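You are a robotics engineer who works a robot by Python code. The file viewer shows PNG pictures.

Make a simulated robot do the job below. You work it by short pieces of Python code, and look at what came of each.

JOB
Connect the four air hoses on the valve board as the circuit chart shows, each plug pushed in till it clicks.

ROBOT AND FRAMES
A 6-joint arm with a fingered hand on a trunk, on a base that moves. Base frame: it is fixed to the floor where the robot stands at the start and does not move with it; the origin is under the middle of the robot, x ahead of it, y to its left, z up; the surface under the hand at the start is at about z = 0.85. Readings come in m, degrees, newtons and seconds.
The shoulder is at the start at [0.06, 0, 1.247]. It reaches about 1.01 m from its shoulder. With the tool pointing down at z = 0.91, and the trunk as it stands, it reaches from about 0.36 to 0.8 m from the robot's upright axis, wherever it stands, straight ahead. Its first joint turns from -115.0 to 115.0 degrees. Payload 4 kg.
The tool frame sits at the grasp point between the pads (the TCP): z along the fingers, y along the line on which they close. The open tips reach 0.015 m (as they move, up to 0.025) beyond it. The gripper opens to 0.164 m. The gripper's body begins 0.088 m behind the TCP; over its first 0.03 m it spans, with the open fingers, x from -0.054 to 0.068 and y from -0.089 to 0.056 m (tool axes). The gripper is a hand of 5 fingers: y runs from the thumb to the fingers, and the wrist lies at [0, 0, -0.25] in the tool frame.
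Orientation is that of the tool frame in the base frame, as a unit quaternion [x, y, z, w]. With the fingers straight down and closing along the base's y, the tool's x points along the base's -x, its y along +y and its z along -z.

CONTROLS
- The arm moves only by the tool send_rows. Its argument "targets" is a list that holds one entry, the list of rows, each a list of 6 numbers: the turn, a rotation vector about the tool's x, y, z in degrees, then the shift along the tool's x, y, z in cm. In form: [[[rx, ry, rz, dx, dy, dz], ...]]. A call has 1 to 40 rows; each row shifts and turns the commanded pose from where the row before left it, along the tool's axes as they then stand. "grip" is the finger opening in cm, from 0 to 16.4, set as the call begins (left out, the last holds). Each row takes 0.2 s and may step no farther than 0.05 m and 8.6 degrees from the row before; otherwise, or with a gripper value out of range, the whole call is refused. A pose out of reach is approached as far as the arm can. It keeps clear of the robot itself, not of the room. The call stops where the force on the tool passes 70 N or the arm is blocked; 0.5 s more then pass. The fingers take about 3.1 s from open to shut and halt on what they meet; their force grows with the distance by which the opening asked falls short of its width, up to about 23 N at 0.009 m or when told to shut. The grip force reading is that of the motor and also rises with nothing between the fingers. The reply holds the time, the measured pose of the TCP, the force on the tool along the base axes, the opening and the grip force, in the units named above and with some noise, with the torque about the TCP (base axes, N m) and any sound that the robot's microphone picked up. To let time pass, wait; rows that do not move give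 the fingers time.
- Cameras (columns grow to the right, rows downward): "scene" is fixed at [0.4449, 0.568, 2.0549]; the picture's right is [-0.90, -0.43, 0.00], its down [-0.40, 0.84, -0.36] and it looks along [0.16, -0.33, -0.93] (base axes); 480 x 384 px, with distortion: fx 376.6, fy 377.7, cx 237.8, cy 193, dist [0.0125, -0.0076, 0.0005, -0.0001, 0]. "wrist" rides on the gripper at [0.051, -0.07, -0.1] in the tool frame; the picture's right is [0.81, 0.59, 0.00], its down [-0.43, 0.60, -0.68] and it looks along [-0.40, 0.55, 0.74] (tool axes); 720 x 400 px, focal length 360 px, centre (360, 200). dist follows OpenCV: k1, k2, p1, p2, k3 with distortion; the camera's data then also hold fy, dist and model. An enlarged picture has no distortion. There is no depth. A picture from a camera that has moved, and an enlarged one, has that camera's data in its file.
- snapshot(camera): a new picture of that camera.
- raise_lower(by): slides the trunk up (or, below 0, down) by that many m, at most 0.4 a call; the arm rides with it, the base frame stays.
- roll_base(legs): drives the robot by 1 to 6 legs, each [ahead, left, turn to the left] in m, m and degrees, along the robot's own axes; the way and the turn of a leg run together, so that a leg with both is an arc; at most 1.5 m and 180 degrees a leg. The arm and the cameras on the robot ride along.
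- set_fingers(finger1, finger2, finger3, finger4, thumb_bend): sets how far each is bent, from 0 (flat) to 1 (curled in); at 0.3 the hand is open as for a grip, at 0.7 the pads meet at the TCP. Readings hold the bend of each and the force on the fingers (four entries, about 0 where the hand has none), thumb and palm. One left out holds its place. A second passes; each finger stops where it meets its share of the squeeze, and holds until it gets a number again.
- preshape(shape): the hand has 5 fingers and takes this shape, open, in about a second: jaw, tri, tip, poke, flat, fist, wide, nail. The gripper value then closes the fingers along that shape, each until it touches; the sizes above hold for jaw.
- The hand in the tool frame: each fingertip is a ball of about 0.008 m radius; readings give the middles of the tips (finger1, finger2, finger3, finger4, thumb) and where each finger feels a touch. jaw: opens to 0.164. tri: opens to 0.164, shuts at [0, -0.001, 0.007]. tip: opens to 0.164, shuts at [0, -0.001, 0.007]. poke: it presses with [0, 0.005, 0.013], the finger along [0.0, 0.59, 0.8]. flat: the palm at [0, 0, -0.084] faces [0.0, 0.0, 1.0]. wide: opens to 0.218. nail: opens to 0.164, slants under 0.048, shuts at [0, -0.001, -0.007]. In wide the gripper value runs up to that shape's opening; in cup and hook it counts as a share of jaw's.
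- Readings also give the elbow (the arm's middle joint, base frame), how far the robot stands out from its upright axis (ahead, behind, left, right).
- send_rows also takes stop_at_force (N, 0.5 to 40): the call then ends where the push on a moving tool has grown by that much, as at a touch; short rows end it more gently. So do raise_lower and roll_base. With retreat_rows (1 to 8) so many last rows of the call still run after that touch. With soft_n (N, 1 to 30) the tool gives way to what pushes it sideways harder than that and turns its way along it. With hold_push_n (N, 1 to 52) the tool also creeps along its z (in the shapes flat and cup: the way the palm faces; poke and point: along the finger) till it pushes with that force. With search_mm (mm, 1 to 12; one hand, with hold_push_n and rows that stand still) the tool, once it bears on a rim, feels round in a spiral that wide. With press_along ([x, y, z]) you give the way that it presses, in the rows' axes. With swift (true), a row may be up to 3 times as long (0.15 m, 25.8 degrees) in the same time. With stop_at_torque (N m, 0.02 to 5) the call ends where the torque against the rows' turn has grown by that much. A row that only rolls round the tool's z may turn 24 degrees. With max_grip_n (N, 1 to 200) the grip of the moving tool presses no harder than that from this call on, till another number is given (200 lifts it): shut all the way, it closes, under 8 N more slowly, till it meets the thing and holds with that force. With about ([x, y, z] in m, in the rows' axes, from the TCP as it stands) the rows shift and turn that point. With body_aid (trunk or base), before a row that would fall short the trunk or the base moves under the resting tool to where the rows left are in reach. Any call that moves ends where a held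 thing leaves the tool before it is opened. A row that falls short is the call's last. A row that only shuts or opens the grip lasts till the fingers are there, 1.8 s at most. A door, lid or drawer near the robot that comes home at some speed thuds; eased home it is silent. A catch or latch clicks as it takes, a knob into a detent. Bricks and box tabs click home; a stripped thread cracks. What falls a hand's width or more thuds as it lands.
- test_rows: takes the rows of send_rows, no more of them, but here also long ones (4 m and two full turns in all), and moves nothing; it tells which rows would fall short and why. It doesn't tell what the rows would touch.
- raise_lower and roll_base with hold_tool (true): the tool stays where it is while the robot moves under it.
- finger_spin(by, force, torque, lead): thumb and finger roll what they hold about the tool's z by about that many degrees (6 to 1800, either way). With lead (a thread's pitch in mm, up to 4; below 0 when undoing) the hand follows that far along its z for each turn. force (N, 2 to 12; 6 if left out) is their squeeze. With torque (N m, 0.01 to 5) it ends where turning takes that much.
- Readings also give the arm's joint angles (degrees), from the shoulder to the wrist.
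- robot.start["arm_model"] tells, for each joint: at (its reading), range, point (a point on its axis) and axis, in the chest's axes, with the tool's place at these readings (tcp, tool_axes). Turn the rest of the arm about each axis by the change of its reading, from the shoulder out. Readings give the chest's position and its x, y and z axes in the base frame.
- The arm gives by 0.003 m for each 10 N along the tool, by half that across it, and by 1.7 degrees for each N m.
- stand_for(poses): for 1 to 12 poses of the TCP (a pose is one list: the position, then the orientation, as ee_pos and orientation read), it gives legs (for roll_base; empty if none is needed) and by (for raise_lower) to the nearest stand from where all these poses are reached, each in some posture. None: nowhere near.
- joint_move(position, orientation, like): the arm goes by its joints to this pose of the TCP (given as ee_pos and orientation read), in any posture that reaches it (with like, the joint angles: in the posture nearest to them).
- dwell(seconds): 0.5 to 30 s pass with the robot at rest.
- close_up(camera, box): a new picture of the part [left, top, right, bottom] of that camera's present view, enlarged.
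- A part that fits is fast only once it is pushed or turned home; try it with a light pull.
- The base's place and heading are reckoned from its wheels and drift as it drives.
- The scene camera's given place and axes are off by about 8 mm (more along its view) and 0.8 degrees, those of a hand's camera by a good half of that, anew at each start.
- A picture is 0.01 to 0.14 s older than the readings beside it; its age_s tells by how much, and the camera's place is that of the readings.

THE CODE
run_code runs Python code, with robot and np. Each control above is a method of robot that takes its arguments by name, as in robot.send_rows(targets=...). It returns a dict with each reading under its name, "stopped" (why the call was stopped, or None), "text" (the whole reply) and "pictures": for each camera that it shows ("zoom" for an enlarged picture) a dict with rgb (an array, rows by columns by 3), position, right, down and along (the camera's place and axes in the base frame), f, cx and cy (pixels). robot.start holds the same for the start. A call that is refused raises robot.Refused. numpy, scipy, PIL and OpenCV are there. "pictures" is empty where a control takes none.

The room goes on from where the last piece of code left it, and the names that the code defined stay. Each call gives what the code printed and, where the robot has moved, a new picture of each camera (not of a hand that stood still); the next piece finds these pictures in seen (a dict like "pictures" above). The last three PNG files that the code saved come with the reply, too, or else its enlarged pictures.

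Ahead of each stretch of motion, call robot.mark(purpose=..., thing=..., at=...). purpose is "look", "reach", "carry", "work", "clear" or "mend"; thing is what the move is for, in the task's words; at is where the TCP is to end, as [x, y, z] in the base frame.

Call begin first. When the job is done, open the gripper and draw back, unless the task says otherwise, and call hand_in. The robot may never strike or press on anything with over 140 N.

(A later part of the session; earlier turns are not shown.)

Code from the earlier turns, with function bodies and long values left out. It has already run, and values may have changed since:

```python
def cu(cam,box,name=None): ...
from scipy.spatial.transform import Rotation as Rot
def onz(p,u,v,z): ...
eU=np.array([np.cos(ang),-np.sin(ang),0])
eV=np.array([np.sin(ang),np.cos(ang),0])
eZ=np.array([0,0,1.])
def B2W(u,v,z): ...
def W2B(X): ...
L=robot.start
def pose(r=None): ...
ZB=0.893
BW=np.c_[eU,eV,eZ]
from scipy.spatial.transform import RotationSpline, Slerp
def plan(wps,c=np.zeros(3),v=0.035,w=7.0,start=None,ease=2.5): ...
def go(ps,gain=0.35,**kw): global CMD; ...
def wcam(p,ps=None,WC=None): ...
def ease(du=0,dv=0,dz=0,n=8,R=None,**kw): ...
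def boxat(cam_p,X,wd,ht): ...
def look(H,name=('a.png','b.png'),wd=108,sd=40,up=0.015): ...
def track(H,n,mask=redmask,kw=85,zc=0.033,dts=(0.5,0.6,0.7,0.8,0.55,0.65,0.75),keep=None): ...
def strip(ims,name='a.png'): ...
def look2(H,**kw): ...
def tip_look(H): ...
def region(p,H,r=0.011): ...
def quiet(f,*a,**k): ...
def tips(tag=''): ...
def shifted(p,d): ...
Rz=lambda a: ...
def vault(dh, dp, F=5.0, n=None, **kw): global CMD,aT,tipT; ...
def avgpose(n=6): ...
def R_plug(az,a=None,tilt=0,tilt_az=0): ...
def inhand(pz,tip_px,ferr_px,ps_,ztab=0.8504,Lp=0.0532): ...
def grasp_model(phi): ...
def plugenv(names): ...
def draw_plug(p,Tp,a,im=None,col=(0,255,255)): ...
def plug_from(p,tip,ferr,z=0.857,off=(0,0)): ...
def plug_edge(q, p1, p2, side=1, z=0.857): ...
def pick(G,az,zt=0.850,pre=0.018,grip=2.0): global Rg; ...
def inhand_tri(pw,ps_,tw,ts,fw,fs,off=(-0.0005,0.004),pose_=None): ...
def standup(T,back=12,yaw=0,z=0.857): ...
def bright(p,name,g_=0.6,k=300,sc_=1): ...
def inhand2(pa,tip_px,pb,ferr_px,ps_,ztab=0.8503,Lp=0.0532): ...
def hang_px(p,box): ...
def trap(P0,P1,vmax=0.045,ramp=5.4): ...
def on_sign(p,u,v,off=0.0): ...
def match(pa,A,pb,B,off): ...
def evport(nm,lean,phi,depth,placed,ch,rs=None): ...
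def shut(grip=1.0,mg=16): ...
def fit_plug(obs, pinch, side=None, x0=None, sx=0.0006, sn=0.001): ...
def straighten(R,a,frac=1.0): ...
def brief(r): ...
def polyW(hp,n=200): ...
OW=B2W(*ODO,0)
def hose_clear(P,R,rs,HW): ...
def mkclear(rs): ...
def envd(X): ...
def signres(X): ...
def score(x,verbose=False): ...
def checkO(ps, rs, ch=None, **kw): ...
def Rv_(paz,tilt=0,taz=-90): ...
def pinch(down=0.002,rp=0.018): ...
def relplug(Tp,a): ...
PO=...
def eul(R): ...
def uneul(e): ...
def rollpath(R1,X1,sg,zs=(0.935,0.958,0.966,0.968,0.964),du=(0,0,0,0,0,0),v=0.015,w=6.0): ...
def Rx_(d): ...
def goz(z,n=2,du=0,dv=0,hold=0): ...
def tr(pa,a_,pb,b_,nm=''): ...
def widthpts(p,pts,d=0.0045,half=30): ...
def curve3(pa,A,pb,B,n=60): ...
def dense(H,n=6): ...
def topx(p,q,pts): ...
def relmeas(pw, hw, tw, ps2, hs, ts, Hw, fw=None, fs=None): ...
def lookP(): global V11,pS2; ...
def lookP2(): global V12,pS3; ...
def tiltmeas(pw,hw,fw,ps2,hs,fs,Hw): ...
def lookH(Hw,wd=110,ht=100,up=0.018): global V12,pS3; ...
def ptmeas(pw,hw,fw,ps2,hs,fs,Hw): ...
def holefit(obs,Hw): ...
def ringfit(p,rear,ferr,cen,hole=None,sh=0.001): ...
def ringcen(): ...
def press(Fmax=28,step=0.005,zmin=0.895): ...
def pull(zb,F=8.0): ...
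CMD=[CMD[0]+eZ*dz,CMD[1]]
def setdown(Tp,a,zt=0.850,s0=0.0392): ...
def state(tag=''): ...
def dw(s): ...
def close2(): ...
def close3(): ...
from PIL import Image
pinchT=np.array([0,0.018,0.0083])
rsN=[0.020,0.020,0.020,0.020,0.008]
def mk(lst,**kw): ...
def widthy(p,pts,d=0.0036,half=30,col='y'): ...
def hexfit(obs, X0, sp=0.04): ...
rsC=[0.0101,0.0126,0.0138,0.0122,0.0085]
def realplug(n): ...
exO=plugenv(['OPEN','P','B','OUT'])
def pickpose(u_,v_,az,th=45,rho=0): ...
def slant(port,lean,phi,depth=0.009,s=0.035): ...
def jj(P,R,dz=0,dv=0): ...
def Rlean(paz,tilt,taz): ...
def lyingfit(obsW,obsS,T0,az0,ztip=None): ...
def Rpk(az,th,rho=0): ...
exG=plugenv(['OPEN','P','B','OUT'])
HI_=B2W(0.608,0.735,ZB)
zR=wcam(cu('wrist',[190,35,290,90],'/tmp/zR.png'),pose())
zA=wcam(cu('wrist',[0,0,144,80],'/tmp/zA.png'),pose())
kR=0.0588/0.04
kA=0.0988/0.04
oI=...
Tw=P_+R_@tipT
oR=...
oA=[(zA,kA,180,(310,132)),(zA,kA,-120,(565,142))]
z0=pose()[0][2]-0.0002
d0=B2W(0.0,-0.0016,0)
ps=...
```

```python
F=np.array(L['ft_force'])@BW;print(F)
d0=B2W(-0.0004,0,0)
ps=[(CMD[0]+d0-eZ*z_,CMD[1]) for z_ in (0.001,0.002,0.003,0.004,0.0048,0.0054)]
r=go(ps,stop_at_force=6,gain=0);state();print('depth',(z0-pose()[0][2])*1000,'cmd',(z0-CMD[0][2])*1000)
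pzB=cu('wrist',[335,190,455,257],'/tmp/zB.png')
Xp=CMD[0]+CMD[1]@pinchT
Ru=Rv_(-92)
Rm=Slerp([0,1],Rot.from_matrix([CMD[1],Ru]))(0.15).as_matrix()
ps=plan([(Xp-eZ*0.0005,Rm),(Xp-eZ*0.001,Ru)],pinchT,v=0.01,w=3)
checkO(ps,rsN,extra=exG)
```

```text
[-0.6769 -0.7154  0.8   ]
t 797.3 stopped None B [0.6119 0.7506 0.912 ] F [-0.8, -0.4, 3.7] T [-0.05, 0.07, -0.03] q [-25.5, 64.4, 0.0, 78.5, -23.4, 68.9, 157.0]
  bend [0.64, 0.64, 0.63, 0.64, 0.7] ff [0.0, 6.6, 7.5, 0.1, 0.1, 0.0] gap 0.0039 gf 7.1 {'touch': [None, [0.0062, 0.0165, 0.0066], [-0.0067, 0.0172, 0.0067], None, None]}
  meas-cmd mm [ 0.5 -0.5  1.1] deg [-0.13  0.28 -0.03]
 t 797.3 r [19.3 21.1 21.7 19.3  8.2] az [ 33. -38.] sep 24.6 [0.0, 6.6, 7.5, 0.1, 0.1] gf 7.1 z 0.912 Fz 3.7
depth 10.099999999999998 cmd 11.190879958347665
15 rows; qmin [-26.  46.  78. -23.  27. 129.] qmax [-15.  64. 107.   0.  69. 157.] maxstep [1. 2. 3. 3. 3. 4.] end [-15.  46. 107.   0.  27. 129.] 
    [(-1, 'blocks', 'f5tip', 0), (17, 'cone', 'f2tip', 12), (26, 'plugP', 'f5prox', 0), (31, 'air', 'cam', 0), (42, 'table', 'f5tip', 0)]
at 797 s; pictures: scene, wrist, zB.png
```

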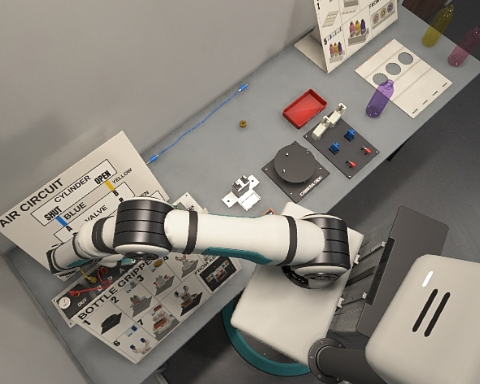

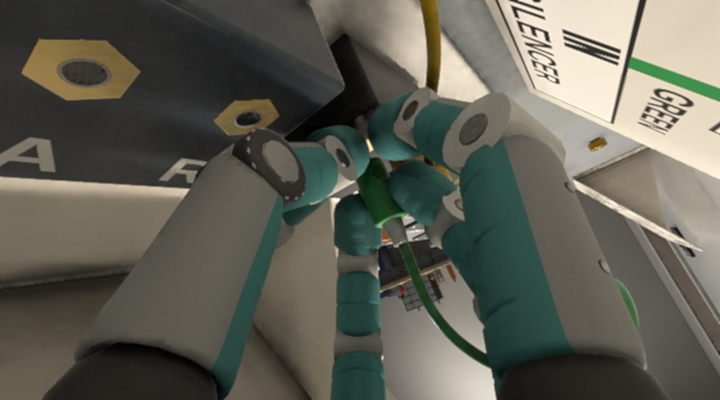

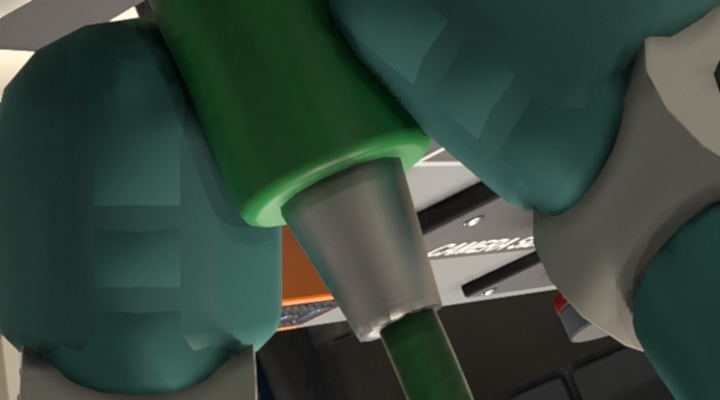

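```python
Ru=Rv_(-87)
Rm=Slerp([0,1],Rot.from_matrix([CMD[1],Ru]))(0.15).as_matrix()
ps=plan([(Xp-eZ*0.0002,Rm),(Xp-eZ*0.0008,Ru)],pinchT,v=0.01,w=3)
robot.mark(purpose='work',thing='green plug: swing the hand upright for the firm grasp',at=[float(x) for x in ps[-1][0]])
r=go(ps,gain=0);state()
zA=wcam(cu('wrist',[290,110,470,290],'/tmp/zA.png'),pose())
s2=cu('scene',[110,180,200,252],'/tmp/s2.png');Image.fromarray(s2['rgb']).resize((960,768),Image.LANCZOS).save('/tmp/s2.png')
```

```text
t 800.7 stopped None B [0.6085 0.7509 0.9231] F [-0.4, -1.1, 1.8] T [-0.06, 0.0, -0.01] q [-15.0, 45.5, 0.0, 107.3, 0.1, 27.1, 124.2]
  bend [0.64, 0.63, 0.63, 0.64, 0.7] ff [0.1, 6.4, 6.4, 0.1, 0.0, 0.0] gap 0.0039 gf 6.9 {'touch': [None, [0.0057, 0.0172, 0.0073], [-0.0068, 0.0164, 0.0074], None, None]}
  meas-cmd mm [-0.3  1.2  0.7] deg [ 0.  -0.  -0.3]
 t 800.7 r [19.3 21.1 21.7 19.3  8.2] az [ 35. -38.] sep 25.4 [0.1, 6.4, 6.4, 0.1, 0.0] gf 6.9 z 0.9231 Fz 1.8
at 801 s; pictures: scene, wrist, zA.png, s2.png
```

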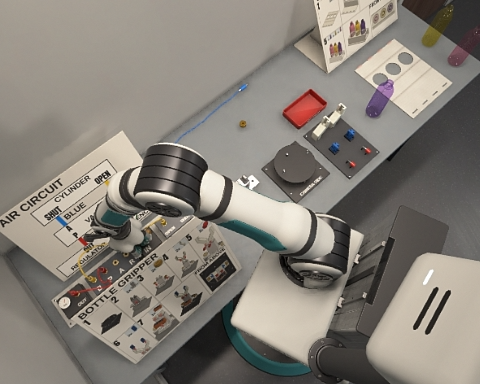

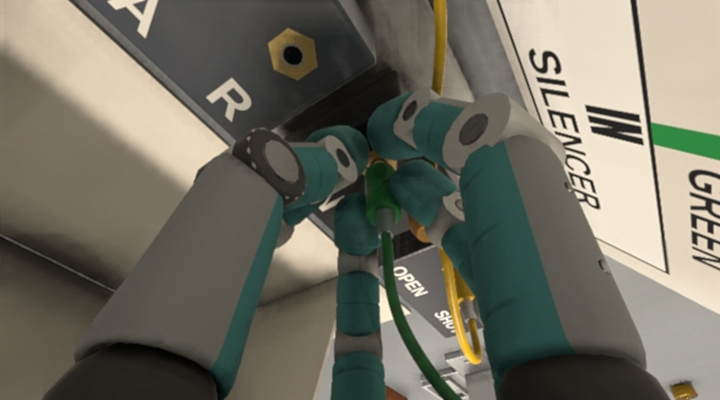

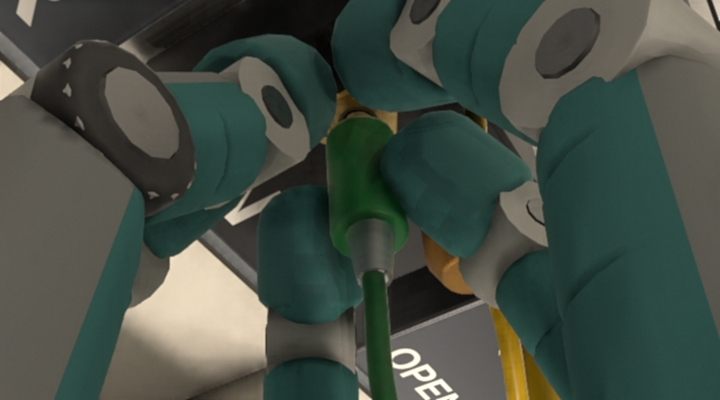

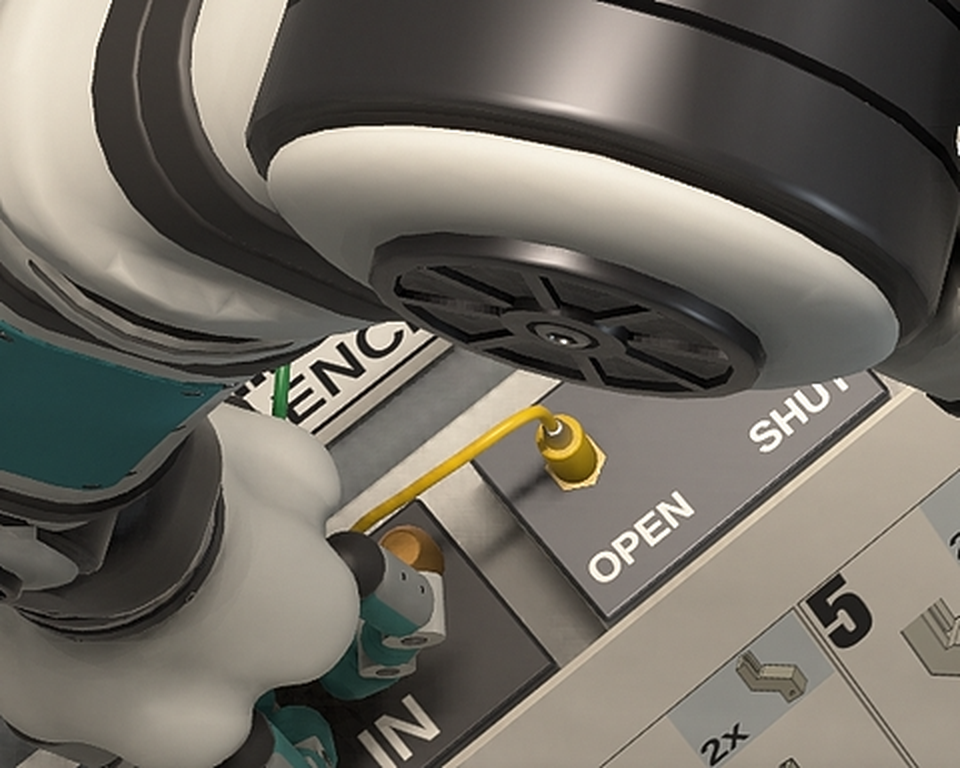

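```python
robot.mark(purpose='reach',thing='green plug standing in IN: firm ring grasp',at=[float(x) for x in HI_+eZ*0.032])
r=quiet(go,[(CMD[0],CMD[1])]*3,gain=0,grip=3.2);state();
Xc=CMD[0]+CMD[1]@np.array([-0.0005,0.0172,0]);Xc[2]=ZB+0.0315
print(W2B(Xc))
ps=plan([(Xc,CMD[1])],np.array([-0.0012,0.0018,0]),v=0.005,w=3)
r=go(ps,stop_at_force=3);state()
zA=wcam(cu('wrist',[270,90,470,290],'/tmp/zA.png'),pose())
```

```text
t 802.2 r [24.8 25.1 24.4 24.5 23.8] az [ 35. -34.] sep 28.1 [0.1, 0.0, 0.7, 0.0, 0.1] gf 0.1 z 0.9232 Fz 0.1
[0.6092 0.7325 0.9245]
t 803.9 stopped None B [0.6086 0.7355 0.9247] F [-0.2, 1.0, 0.1] T [-0.02, -0.01, -0.02] q [-13.4, 44.4, 0.0, 109.2, 0.4, 26.2, 122.4]
  bend [0.62, 0.62, 0.62, 0.62, 0.62] ff [0.0, 0.1, 0.0, 0.1, 0.0, 0.0] gap 0.0323 gf 0.0 {}
  meas-cmd mm [-1.7  1.2  0.2] deg [ 0.11  0.03 -0.3 ]
 t 803.9 r [24.8 25.1 23.2 24.5 23.8] az [ 35. -37.] sep 28.4 [0.0, 0.1, 0.0, 0.1, 0.0] gf 0.0 z 0.9247 Fz 0.1
at 804 s; pictures: scene, wrist, zA.png
```

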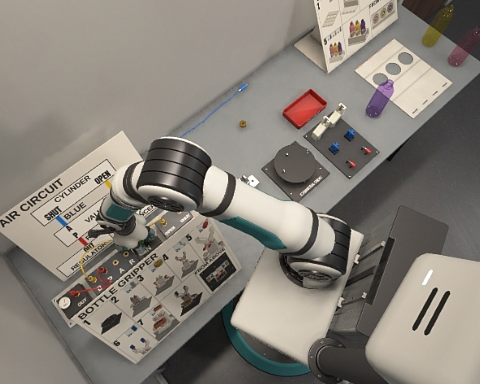

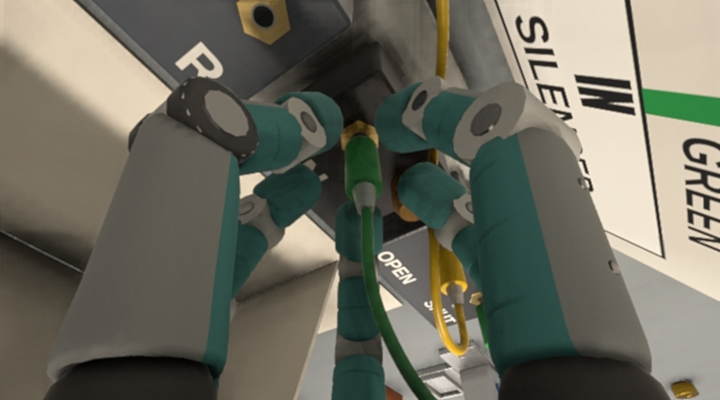

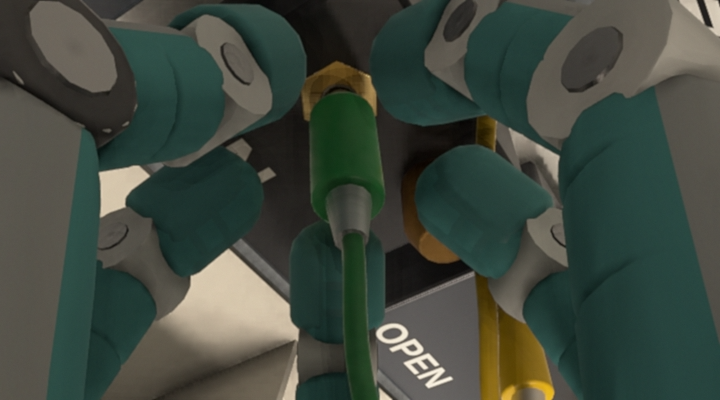

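```python
r=quiet(go,[(CMD[0],CMD[1])]*6,gain=0,grip=0,max_grip_n=200);state();print(np.array(L['ft_force'])@BW)
robot.mark(purpose='work',thing='green plug: push into silencer port IN till it clicks',at=[float(x) for x in HI_+eZ*0.023])
zs_=pose()[0][2]
h=press(step=0.006);print(h);zb=pose()[0][2];print('went',(zs_-zb)*1000)
ok=pull(zb);print(ok,np.array(L['mean force'])@BW)
```

```text
t 806.2 r [11.1 12.1 14.1 11.2  9.7] az [ 37. -36.] sep 15.6 [22.7, 23.5, 21.5, 22.3, 23.0] gf 23.1 z 0.9242 Fz 0.6
[-0.4923 -0.6385  0.6   ]
  t 807.1 z 0.9221 cmd 0.9186 F [-3.2, 0.3, 10.0] heard None None
     F [-3.1 -1.  10. ] ff [23.2, 24.2, 23.0, 24.2, 24.0]
  t 808.0 z 0.9177 cmd 0.9126 F [-2.3, 1.9, 10.3] heard snap None
     F [-2.9  0.9 10.3] ff [23.4, 24.2, 22.9, 24.2, 24.5]
  t 808.8 z 0.9163 cmd 0.9066 F [-3.0, -0.3, 24.8] heard None None
     F [-2.7 -1.4 24.8] ff [24.7, 25.6, 25.0, 24.7, 25.9]
  t 809.5 z 0.9161 cmd 0.9042 F [-0.9, 0.4, 28.8] heard None None
     F [-1.   0.  28.8] ff [25.3, 26.3, 25.5, 25.0, 26.9]
['snap']
went 8.099999999999996
  t 811.0 z 0.9187 cmd 0.9226 F [4.2, -3.0, -3.4] heard None None
  t 811.9 z 0.9201 cmd 0.9243 F [3.7, -0.5, -3.6] heard None None
  t 812.8 z 0.9256 cmd 0.926 F [2.4, -0.7, 0.9] heard None None
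pull [2.4846 0.2769 0.9   ] rise 9.5
False [ 2.1193  1.1538 -0.12  ]
at 813 s; pictures: scene, wrist
```

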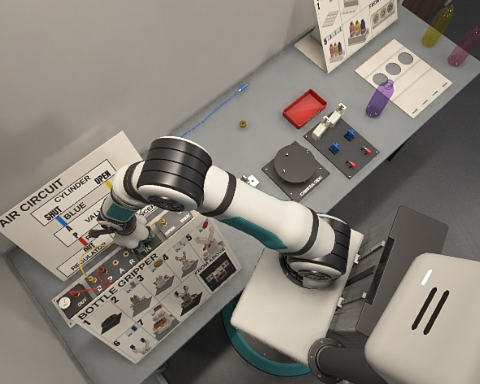

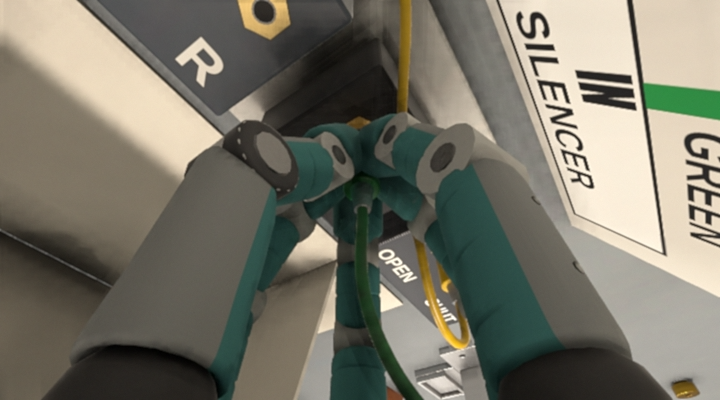

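```python
robot.mark(purpose='work',thing='green plug: lift clear and press home again in IN',at=[float(x) for x in HI_+eZ*0.023])
r=goz(zb+0.0225,n=4,du=0.0007,dv=0.0004)
r=go([(CMD[0]-eZ*z_,CMD[1]) for z_ in np.arange(0.0015,0.0136,0.0015)],stop_at_force=7,gain=0);brief(r)
if pose()[0][2]<zb+0.0135:
    h=press(step=0.007);print(h);zb=pose()[0][2]
    ok=pull(zb);print(ok,np.array(L['mean force'])@BW)
```

```text
t 814.2 z 0.9393 cmd 0.9386 F [-0.6, -0.5, -0.1] heard pop None
t 816.4 stopped None B [0.6086 0.7334 0.9269] F [1.3, -0.8, 3.6] T [-0.01, -0.07, 0.01] q [-13.5, 44.1, 0.0, 109.6, 0.2, 26.0, 122.7]
  bend [0.69, 0.68, 0.68, 0.68, 0.69] ff [24.4, 24.5, 22.3, 21.9, 24.4, 0.0] gap 0.0063 gf 22.8 {'touch': [[0.0058, -0.0022, 0.0073], [0.0047, 0.0074, 0.0061], [-0.0047, 0.0069, 0.0054], [-0.0058, -0.0018, 0.0073], [0.0, -0.0045, 0.0055]]}
  meas-cmd mm [ 1.6 -1.2  1.8] deg [ 0.01 -0.23 -0.2 ]
  t 816.4 z 0.9269 cmd 0.9251 F [1.3, -0.8, 3.6] heard None None
  t 817.3 z 0.9205 cmd 0.9181 F [0.1, 2.6, 10.9] heard None None
     F [-0.9  2.4 10.9] ff [24.4, 24.2, 22.7, 23.6, 26.4]
  t 818.1 z 0.917 cmd 0.9111 F [-2.7, -0.2, 15.5] heard snap None
     F [-2.4 -1.2 15.5] ff [24.2, 25.3, 24.3, 23.6, 25.3]
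  t 818.9 z 0.9165 cmd 0.9052 F [-1.7, -0.3, 27.2] heard None None
     F [-1.5 -0.9 27.2] ff [25.3, 26.3, 25.3, 24.4, 26.7]
  t 819.6 z 0.9159 cmd 0.9037 F [-1.9, -3.8, 30.0] heard None None
     F [-0.3 -4.2 30. ] ff [25.5, 27.6, 26.7, 24.0, 26.0]
['snap']
  t 821.1 z 0.9173 cmd 0.9224 F [3.5, -2.7, -10.0] heard None None
pull [  4.2692  -1.1462 -10.    ] rise 1.4
True [ 4.6877 -0.7986 -9.37  ]
at 821 s; pictures: scene, wrist
```

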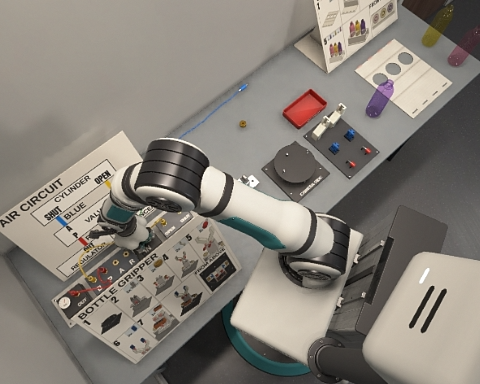

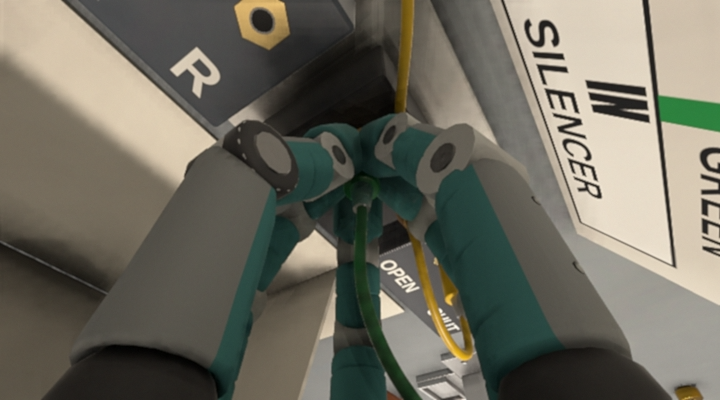

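```python
robot.mark(purpose='clear',thing='green plug in IN',at=[float(x) for x in HI_+eZ*0.15])
r=goz(zb+0.001,n=2,du=0.0005)
r=quiet(go,[(CMD[0],CMD[1])]*8,gain=0,grip=3.2);state()
def rise(dz,step=0.006,**kw):
    zt=CMD[0][2]+dz
    for k in range(2):
        n=max(1,int(np.ceil((zt-CMD[0][2])/step)));d=zt-CMD[0][2]
        r=go([(CMD[0]+eZ*d*(i+1)/n,CMD[1]) for i in range(n)],stop_at_force=4,**kw)
        if not (r['stopped'] and 'left the tool' in r['stopped']): break
    return r
r=rise(0.075);state()
```

```text
t 821.9 z 0.9169 cmd 0.9169 F [1.8, -1.2, 5.7] heard None None
 t 824.7 r [23.9 23.1 24.5 24.3 24.4] az [ 37. -35.] sep 28.0 [0.0, 0.1, 0.1, 0.0, 0.1] gf 0.0 z 0.917 Fz 0.5
t 828.4 stopped None B [0.6063 0.7352 0.9946] F [-0.2, -0.1, 0.1] T [0.01, -0.01, -0.04] q [-13.6, 35.1, 0.0, 111.8, 0.3, 32.9, 122.6]
  bend [0.62, 0.62, 0.62, 0.62, 0.62] ff [0.0, 0.0, 0.1, 0.0, 0.1, 0.0] gap 0.0337 gf 0.1 {}
  meas-cmd mm [-0.3  0.2  2.7] deg [ 0.1  -0.1  -0.08]
 t 828.4 r [23.9 24.5 24.5 24.3 24.4] az [ 34. -35.] sep 27.7 [0.0, 0.0, 0.1, 0.0, 0.1] gf 0.1 z 0.9946 Fz 0.1
at 828 s; pictures: scene, wrist
```

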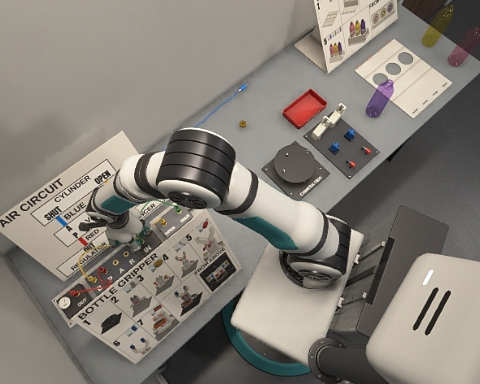

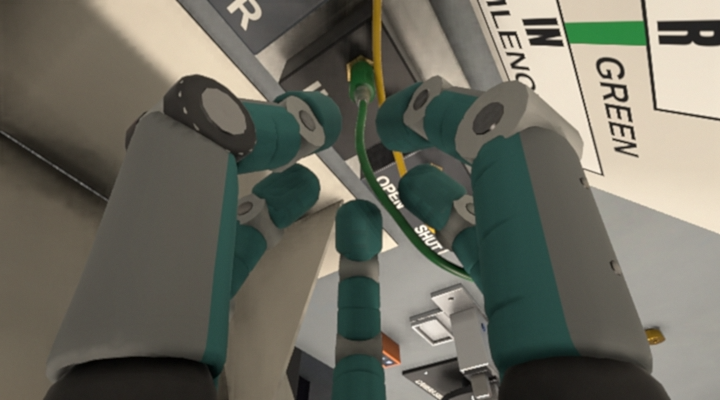

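```python
ps=plan([(CMD[0]+eZ*0.035,CMD[1]),(CMD[0]+eZ*0.06-eV*0.012,CMD[1])],v=0.012,ease=2)
r=go(ps);state()
pw=wcam(robot.snapshot(camera='wrist')['pictures']['wrist'],pose());Image.fromarray(pw['rgb']).resize((1440,800),Image.LANCZOS).save('/tmp/w1.png')
s2=cu('scene',[110,175,205,251],'/tmp/s2.png');Image.fromarray(s2['rgb']).resize((960,768),Image.LANCZOS).save('/tmp/s2.png')
```

```text
t 830.1 stopped None B [0.6067 0.7235 1.0513] F [-0.5, 0.1, 0.4] T [0.01, -0.02, 0.0] q [-12.4, 27.1, 0.0, 113.8, 0.3, 38.8, 121.5]
  bend [0.62, 0.62, 0.62, 0.62, 0.62] ff [0.1, 0.1, 0.0, 0.1, 0.0, 0.0] gap 0.0337 gf 0.0 {}
  meas-cmd mm [ 0.3  0.4 -1.5] deg [ 0.06 -0.06 -0.06]
 t 830.1 r [23.9 24.5 24.5 24.3 24.4] az [ 34. -35.] sep 27.7 [0.1, 0.1, 0.0, 0.1, 0.0] gf 0.0 z 1.0513 Fz 0.4
at 830 s; pictures: scene, wrist, w1.png, s2.png
```

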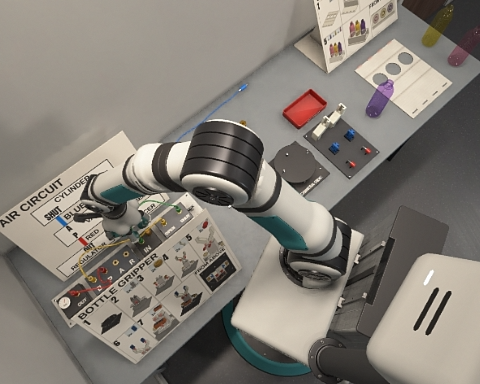

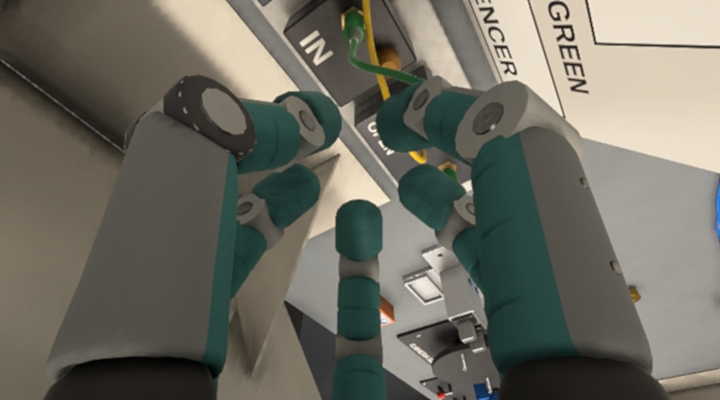

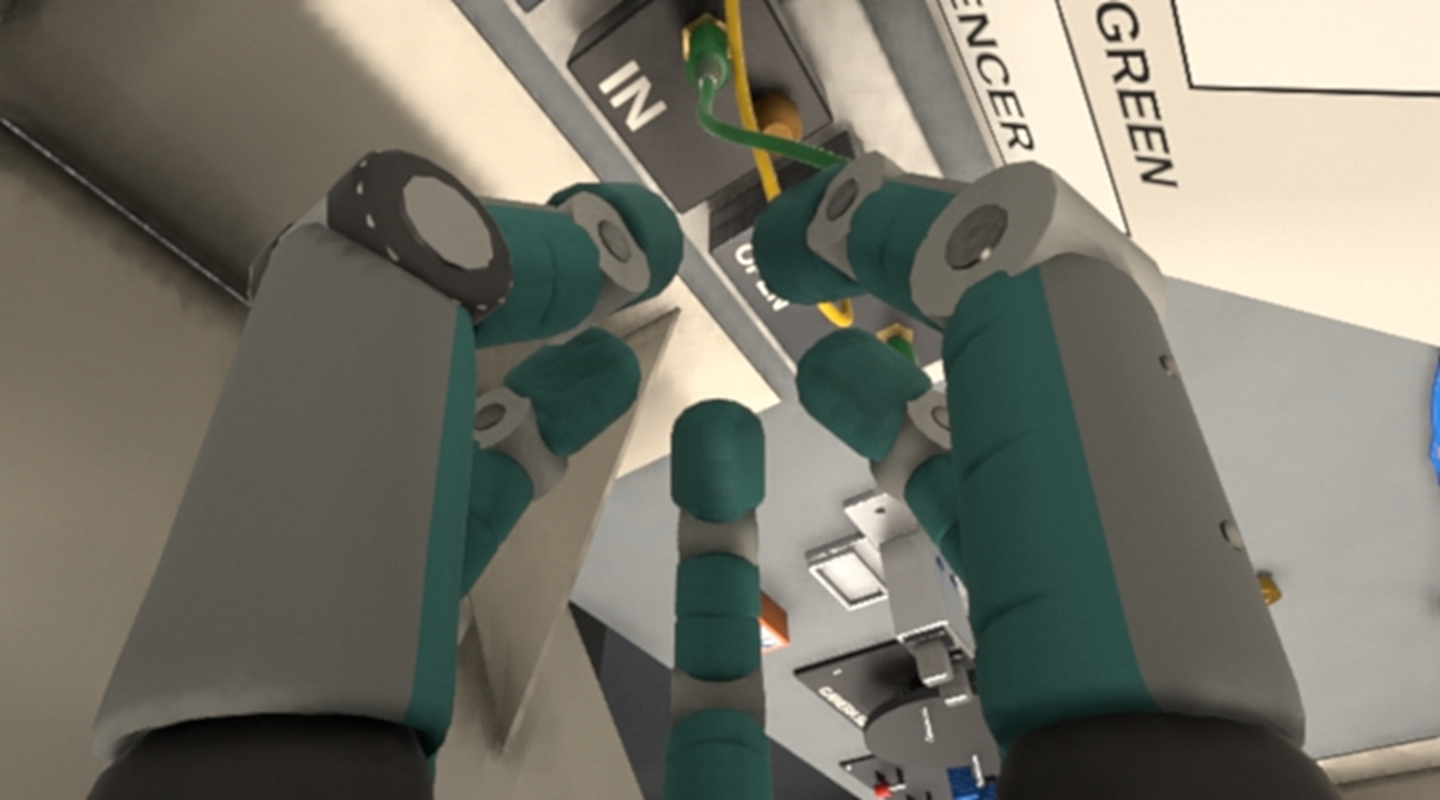

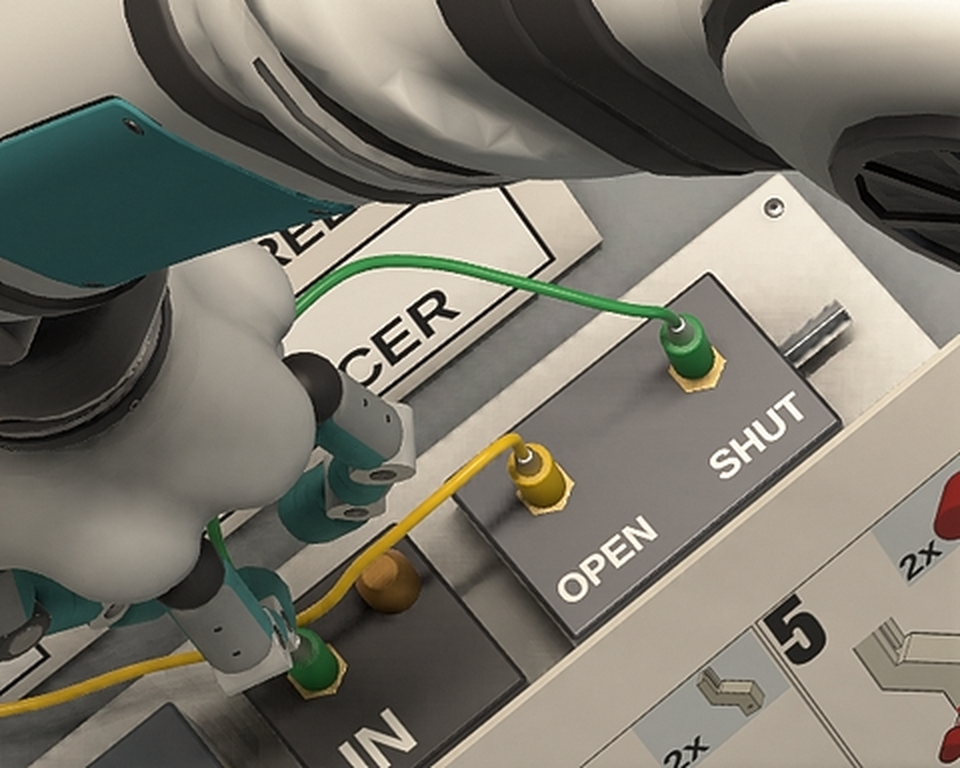

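```python
HS=B2W(0.6085,0.5825,ZB)
rs24=[0.0245]*5
ps=plan([(B2W(0.618,0.675,1.065),Rv_(-45)),(B2W(0.632,0.61,1.055),Rv_(15)),(B2W(0.624,0.583,1.02),Rv_(48)),(HS+eZ*0.10,Rv_(52))],v=0.014,w=7)
q_=checkO(ps,rs24,extra=exO)
ps2=plan([(HS+eZ*0.03,Rv_(52))],v=0.008,start=ps[-1]);checkO(ps2,rs24,extra=exO,q0=q_)
HGa=dense(np.array([onz(s2,x/2,y/2,z)+OW for x,y,z in [(680,325,0.935),(668,313,0.95),(620,306,0.968),(520,285,0.985),(400,260,0.99),(300,305,0.99)]]));print([W2B(x).round(3).tolist() for x in HGa[::8]])
print([float(hose_clear(p,r_,rs24,HGa)[0]) for p,r_ in ps+ps2])
```

```text
24 rows; qmin [-12.  23. 114.   0.  26. -34.] qmax [  4.  29. 125.   0.  39. 122.] maxstep [1. 1. 1. 0. 2. 8.] end [  4.  29. 125.   0.  26. -34.] 
    [(12, 'bsign', 'cam', 23), (51, 'rib1', 'cam', 17), (55, 'plugOPEN', 'f2tip', 23), (84, 'air', 'f3prox', 19), (84, 'blocks', 'f1tip', 23)]
11 rows; qmin [  4.  29. 122.   0.  18. -34.] qmax [  4.  39. 125.   0.  26. -34.] maxstep [0. 1. 0. 0. 1. 0.] end [  4.  39. 122.   0.  18. -34.] 
    [(8, 'plugOPEN', 'f2mid', 10), (13, 'bsign', 'cam', 0), (14, 'blocks', 'f1tip', 10), (46, 'rib1', 'f1prox', 10), (50, 'air', 'f3prox', 10)]
[[0.605, 0.584, 0.935], [0.606, 0.588, 0.953], [0.615, 0.603, 0.973], [0.64, 0.627, 0.987], [0.661, 0.657, 0.99]]
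[66.2, 64.7, 63.3, 62.4, 61.9, 61.5, 60.8, 59.7, 58.5, 57.3, 55.9, 54.5, 52.9, 51.3, 49.9, 48.4, 45.4, 40.1, 33.2, 25.3, 16.5, 8.6, 4.0, 2.8, 1.0, -2.2, -3.4, -0.0, 4.3, 8.5, 9.8, 10.3, 12.7, 12.6, 12.3]
at 830 s; pictures: none, as the robot has not moved
```

```python
ps=plan([(B2W(0.618,0.675,1.065),Rv_(-42)),(B2W(0.63,0.61,1.055),Rv_(20)),(B2W(0.621,0.583,1.025),Rv_(55)),(HS+eZ*0.105+eU*0.006,Rv_(58))],v=0.014,w=7)
q_=checkO(ps,rs24,extra=exO)
robot.mark(purpose='reach',thing='green hose, first plug, parked in SHUT',at=[float(x) for x in HS+eZ*0.033])
r=go(ps);state()
zA=wcam(cu('wrist',[270,20,470,220],'/tmp/zA.png'),pose())
s2=cu('scene',[140,180,205,232],'/tmp/s2.png');Image.fromarray(s2['rgb']).resize((960,768),Image.LANCZOS).save('/tmp/s2.png')
```

```text
25 rows; qmin [-12.  23. 114.   0.  28. -40.] qmax [  4.  29. 124.   0.  39. 122.] maxstep [1. 1. 1. 0. 2. 8.] end [  4.  29. 124.   0.  28. -40.] 
    [(21, 'bsign', 'cam', 23), (51, 'rib1', 'cam', 18), (60, 'plugOPEN', 'f2tip', 24), (84, 'air', 'f3prox', 24), (89, 'blocks', 'f1tip', 24)]
t 835.5 stopped None B [0.6167 0.5828 0.9968] F [-0.9, -0.1, -0.2] T [0.02, -0.01, 0.03] q [3.8, 28.6, 0.0, 123.5, 0.0, 27.9, -39.6]
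  bend [0.62, 0.62, 0.62, 0.62, 0.62] ff [0.0, 0.0, 0.0, 0.1, 0.0, 0.0] gap 0.0337 gf 0.1 {}
  meas-cmd mm [ 2.2  0.3 -1.2] deg [ 0.    0.   -0.15]
 t 835.5 r [23.9 24.5 24.5 24.3 24.4] az [ 34. -35.] sep 27.7 [0.0, 0.0, 0.0, 0.1, 0.0] gf 0.1 z 0.9968 Fz -0.2
at 836 s; pictures: scene, wrist, zA.png, s2.png
```

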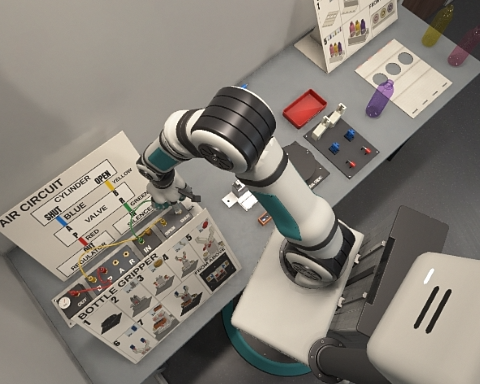

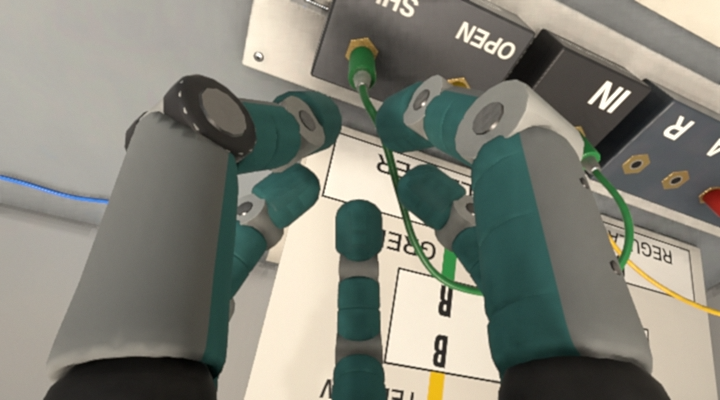

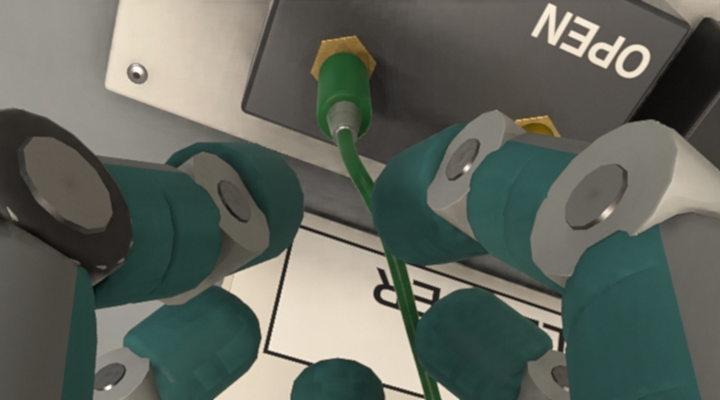

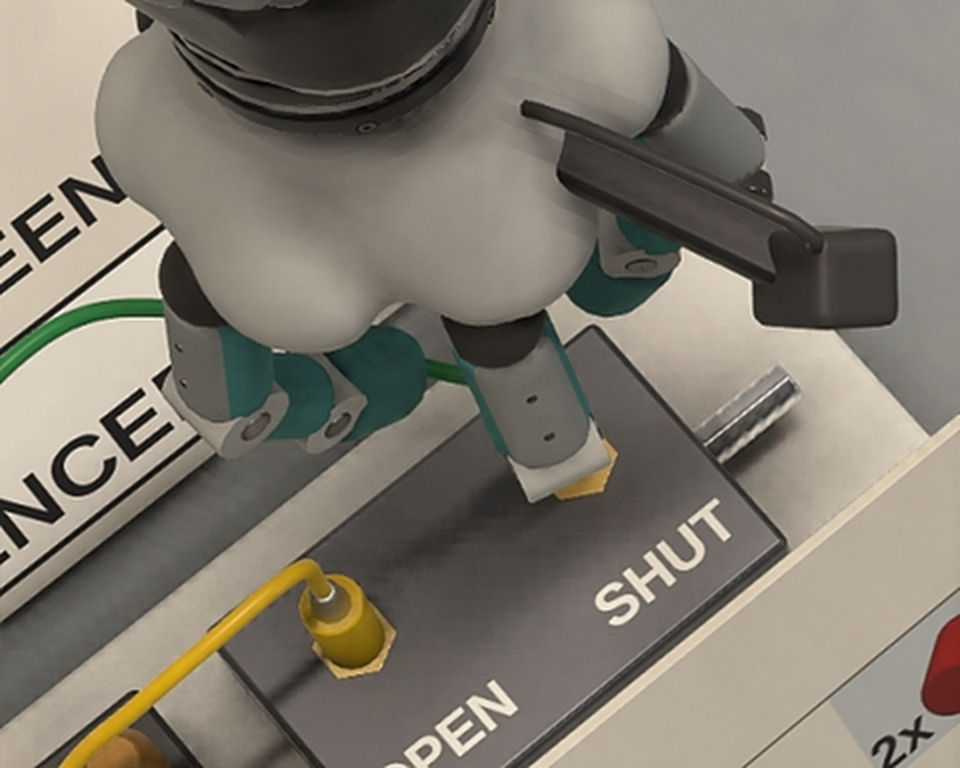

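```python
s2=cu('scene',[110,175,205,251]);pw=wcam(robot.snapshot(camera='wrist')['pictures']['wrist'],pose())
Hh=onz(zA,343,65,ZB);print(W2B(Hh),W2B(onz(zA,344,131,ZB+0.0417)))
s2o=dict(s2);s2o['position']=np.array(s2['position'])+(Hh-onz(s2,697/2,369/2,ZB))
SG=np.array([(680,325),(668,313),(620,306),(520,285),(440,263),(400,260),(350,270),(300,305)])/2
HGa=curve3(pw,[(362,85),(375,115),(390,165),(403,215),(420,255),(445,282),(478,292)],s2o,SG)
HGa=dense(HGa)
for paz in (50,58,66,74):
    print(paz,[float(hose_clear(Hh+eZ*z_+B2W(du,dv,0),Rv_(paz),rs24,HGa)[0]) for z_,du,dv in ((0.09,0,0.002),(0.08,0,0.002),(0.07,0,0.002),(0.06,0,0.001),(0.05,0,0),(0.033,0,0))])
```

```text
[0.6079 0.5798 0.893 ] [0.6079 0.5799 0.9347]
(362, 85) [340. 162.] [0.6065 0.5792 0.9375] 0.1
(375, 115) [328. 156.] [0.6055 0.5847 0.9633] 0.0
(390, 165) [286. 148.] [0.6256 0.6008 0.9653] 0.0
(403, 215) [240. 137.] [0.6473 0.6178 0.9714] 0.0
(420, 255) [211. 131.] [0.655  0.6293 0.9875] 0.0
(445, 282) [227. 133.] [0.6348 0.6253 1.0169] 0.0
(478, 292) [259. 142.] [0.609  0.6165 1.0391] 0.0
50 [5.2, 3.3, 1.4, -3.9, -13.8, -15.8]
58 [4.6, 0.1, 1.9, -3.6, -13.2, -12.5]
66 [2.3, -3.1, -2.3, -1.9, -10.0, -15.3]
74 [0.7, -6.4, -7.1, -5.9, -9.7, -17.8]
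at 836 s; pictures: 1217_zoom.png
```

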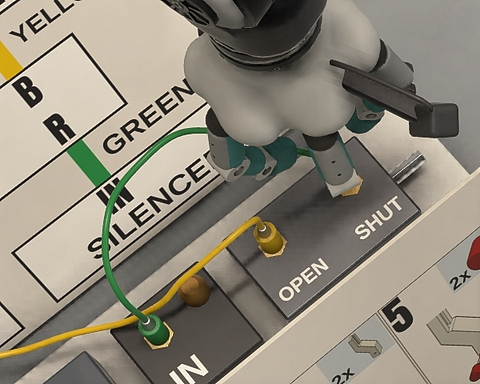

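```python
cc=np.array([-0.0012,0.0018,0])
ps=plan([(Hh+eZ*0.085+B2W(0.002,0.002,0),Rv_(52)),(Hh+eZ*0.06+B2W(0.0,0.001,0),Rv_(49)),(Hh+eZ*0.0325,Rv_(49))],cc,v=0.006,w=3)
checkO([(p+B2W(0,0.004,0),r_) for p,r_ in ps],rs24,extra=exO)
r=go(ps,stop_at_force=3);state()
zA=wcam(cu('wrist',[270,90,470,290],'/tmp/zA.png'),pose())
```

```text
15 rows; qmin [  3.  29. 122.   0.  19. -40.] qmax [  4.  39. 124.   0.  28. -30.] maxstep [1. 1. 0. 0. 1. 2.] end [  3.  39. 122.   0.  19. -30.] 
    [(9, 'plugOPEN', 'f2mid', 14), (17, 'blocks', 'f1tip', 14), (17, 'bsign', 'cam', 2), (45, 'rib1', 'f1prox', 13), (53, 'air', 'f3prox', 14)]
t 839.1 stopped None B [0.606  0.5778 0.9268] F [-0.5, -0.6, -0.3] T [-0.01, 0.03, -0.03] q [4.0, 38.4, 0.0, 122.9, -0.3, 18.7, -30.9]
  bend [0.62, 0.62, 0.62, 0.62, 0.62] ff [0.0, 0.0, 0.0, 0.1, 0.1, 0.0] gap 0.0337 gf 0.1 {}
  meas-cmd mm [ 0.2 -1.4  1.3] deg [-0.34  0.05  0.37]
 t 839.1 r [23.9 24.5 24.5 24.3 24.4] az [ 34. -35.] sep 27.7 [0.0, 0.0, 0.0, 0.1, 0.1] gf 0.1 z 0.9268 Fz -0.3
at 839 s; pictures: scene, wrist, zA.png
```

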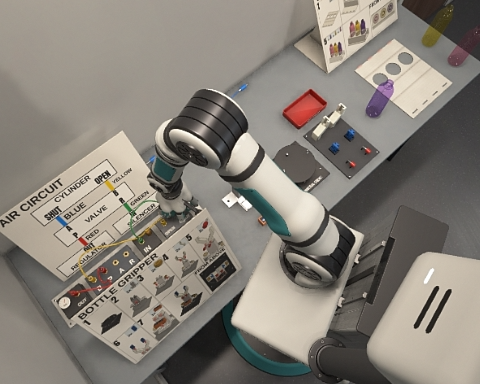

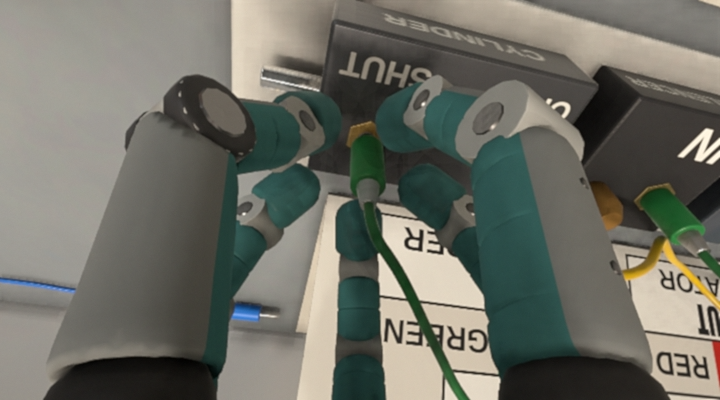

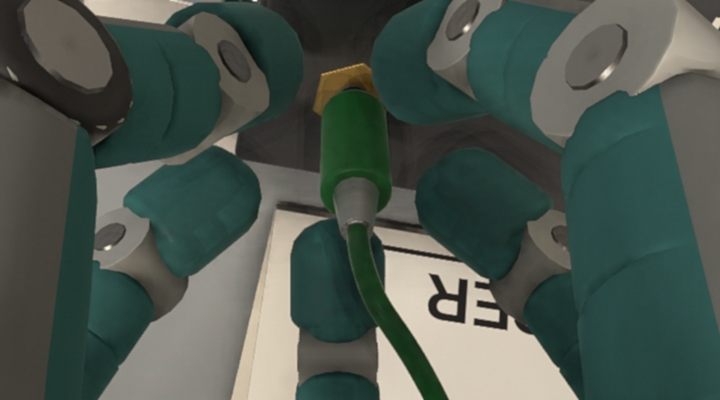

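```python
d0=CMD[1]@np.array([0.81,0.59,0])*0.002-eZ*0.001
r=go([(CMD[0]+d0*min(1,(i+1)/2),CMD[1]) for i in range(6)],gain=0,grip=0,max_grip_n=200);state();print(np.array(L['ft_force'])@BW)
pR=cu('wrist',[305,110,415,230],'/tmp/zA.png')
HR=B2W(*PO['R'],ZB)
X0=CMD[0].copy()
psA=[(X0+eZ*z_,CMD[1]) for z_ in (0.002,0.005,0.009,0.014,0.019)]
psB=plan([(B2W(0.612,0.59,0.975),Rv_(35)),(B2W(0.605,0.62,1.005),Rv_(-10)),(B2W(0.585,0.69,1.015),Rv_(-60)),(B2W(0.583,0.765,1.005),Rv_(-95)),(B2W(0.601,0.794,0.975),Rv_(-105))],v=0.014,w=7,start=psA[-1],ease=1.5)
exI=plugenv(['OPEN','P','B','OUT','IN'])
checkO([(p+B2W(0,0.003,0),r_) for p,r_ in psA+psB],rsC,extra=exI)
```

```text
t 840.9 stopped None B [0.607 0.579 0.926] F [1.4, -0.8, 0.2] T [0.0, -0.06, 0.01] q [3.7, 38.6, 0.0, 122.8, -0.4, 18.5, -30.6]
  bend [0.69, 0.67, 0.68, 0.69, 0.68] ff [15.3, 15.8, 15.2, 16.0, 15.4, 0.0] gap 0.0075 gf 15.7 {'touch': [[0.0069, -0.0004, 0.0056], [0.0051, 0.0075, 0.0063], [-0.0049, 0.0077, 0.0062], [-0.0053, -0.0012, 0.0076], [0.0012, -0.005, 0.0053]]}
  meas-cmd mm [ 1.6 -1.7  1. ] deg [-0.11  0.02  0.24]
 t 840.9 r [11.6 13.2 13.6 10.6  9.8] az [ 35. -35.] sep 15.4 [15.3, 15.8, 15.2, 16.0, 15.4] gf 15.7 z 0.926 Fz 0.2
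[ 1.6 -0.2  0.2]
31 rows; qmin [-20.  28. 104.  -0.  18. -31.] qmax [  4.  41. 123.   0.  35. 147.] maxstep [2. 2. 2. 0. 2. 8.] end [-20.  41. 104.  -0.  35. 147.] 
    [(16, 'bsign', 'cam', 9), (18, 'blocks', 'f2tip', 0), (18, 'plugOPEN', 'f2mid', 0), (19, 'rib1', 'cam', 7), (49, 'plugIN', 'f2tip', 30)]
at 841 s; pictures: scene, wrist, zA.png
```

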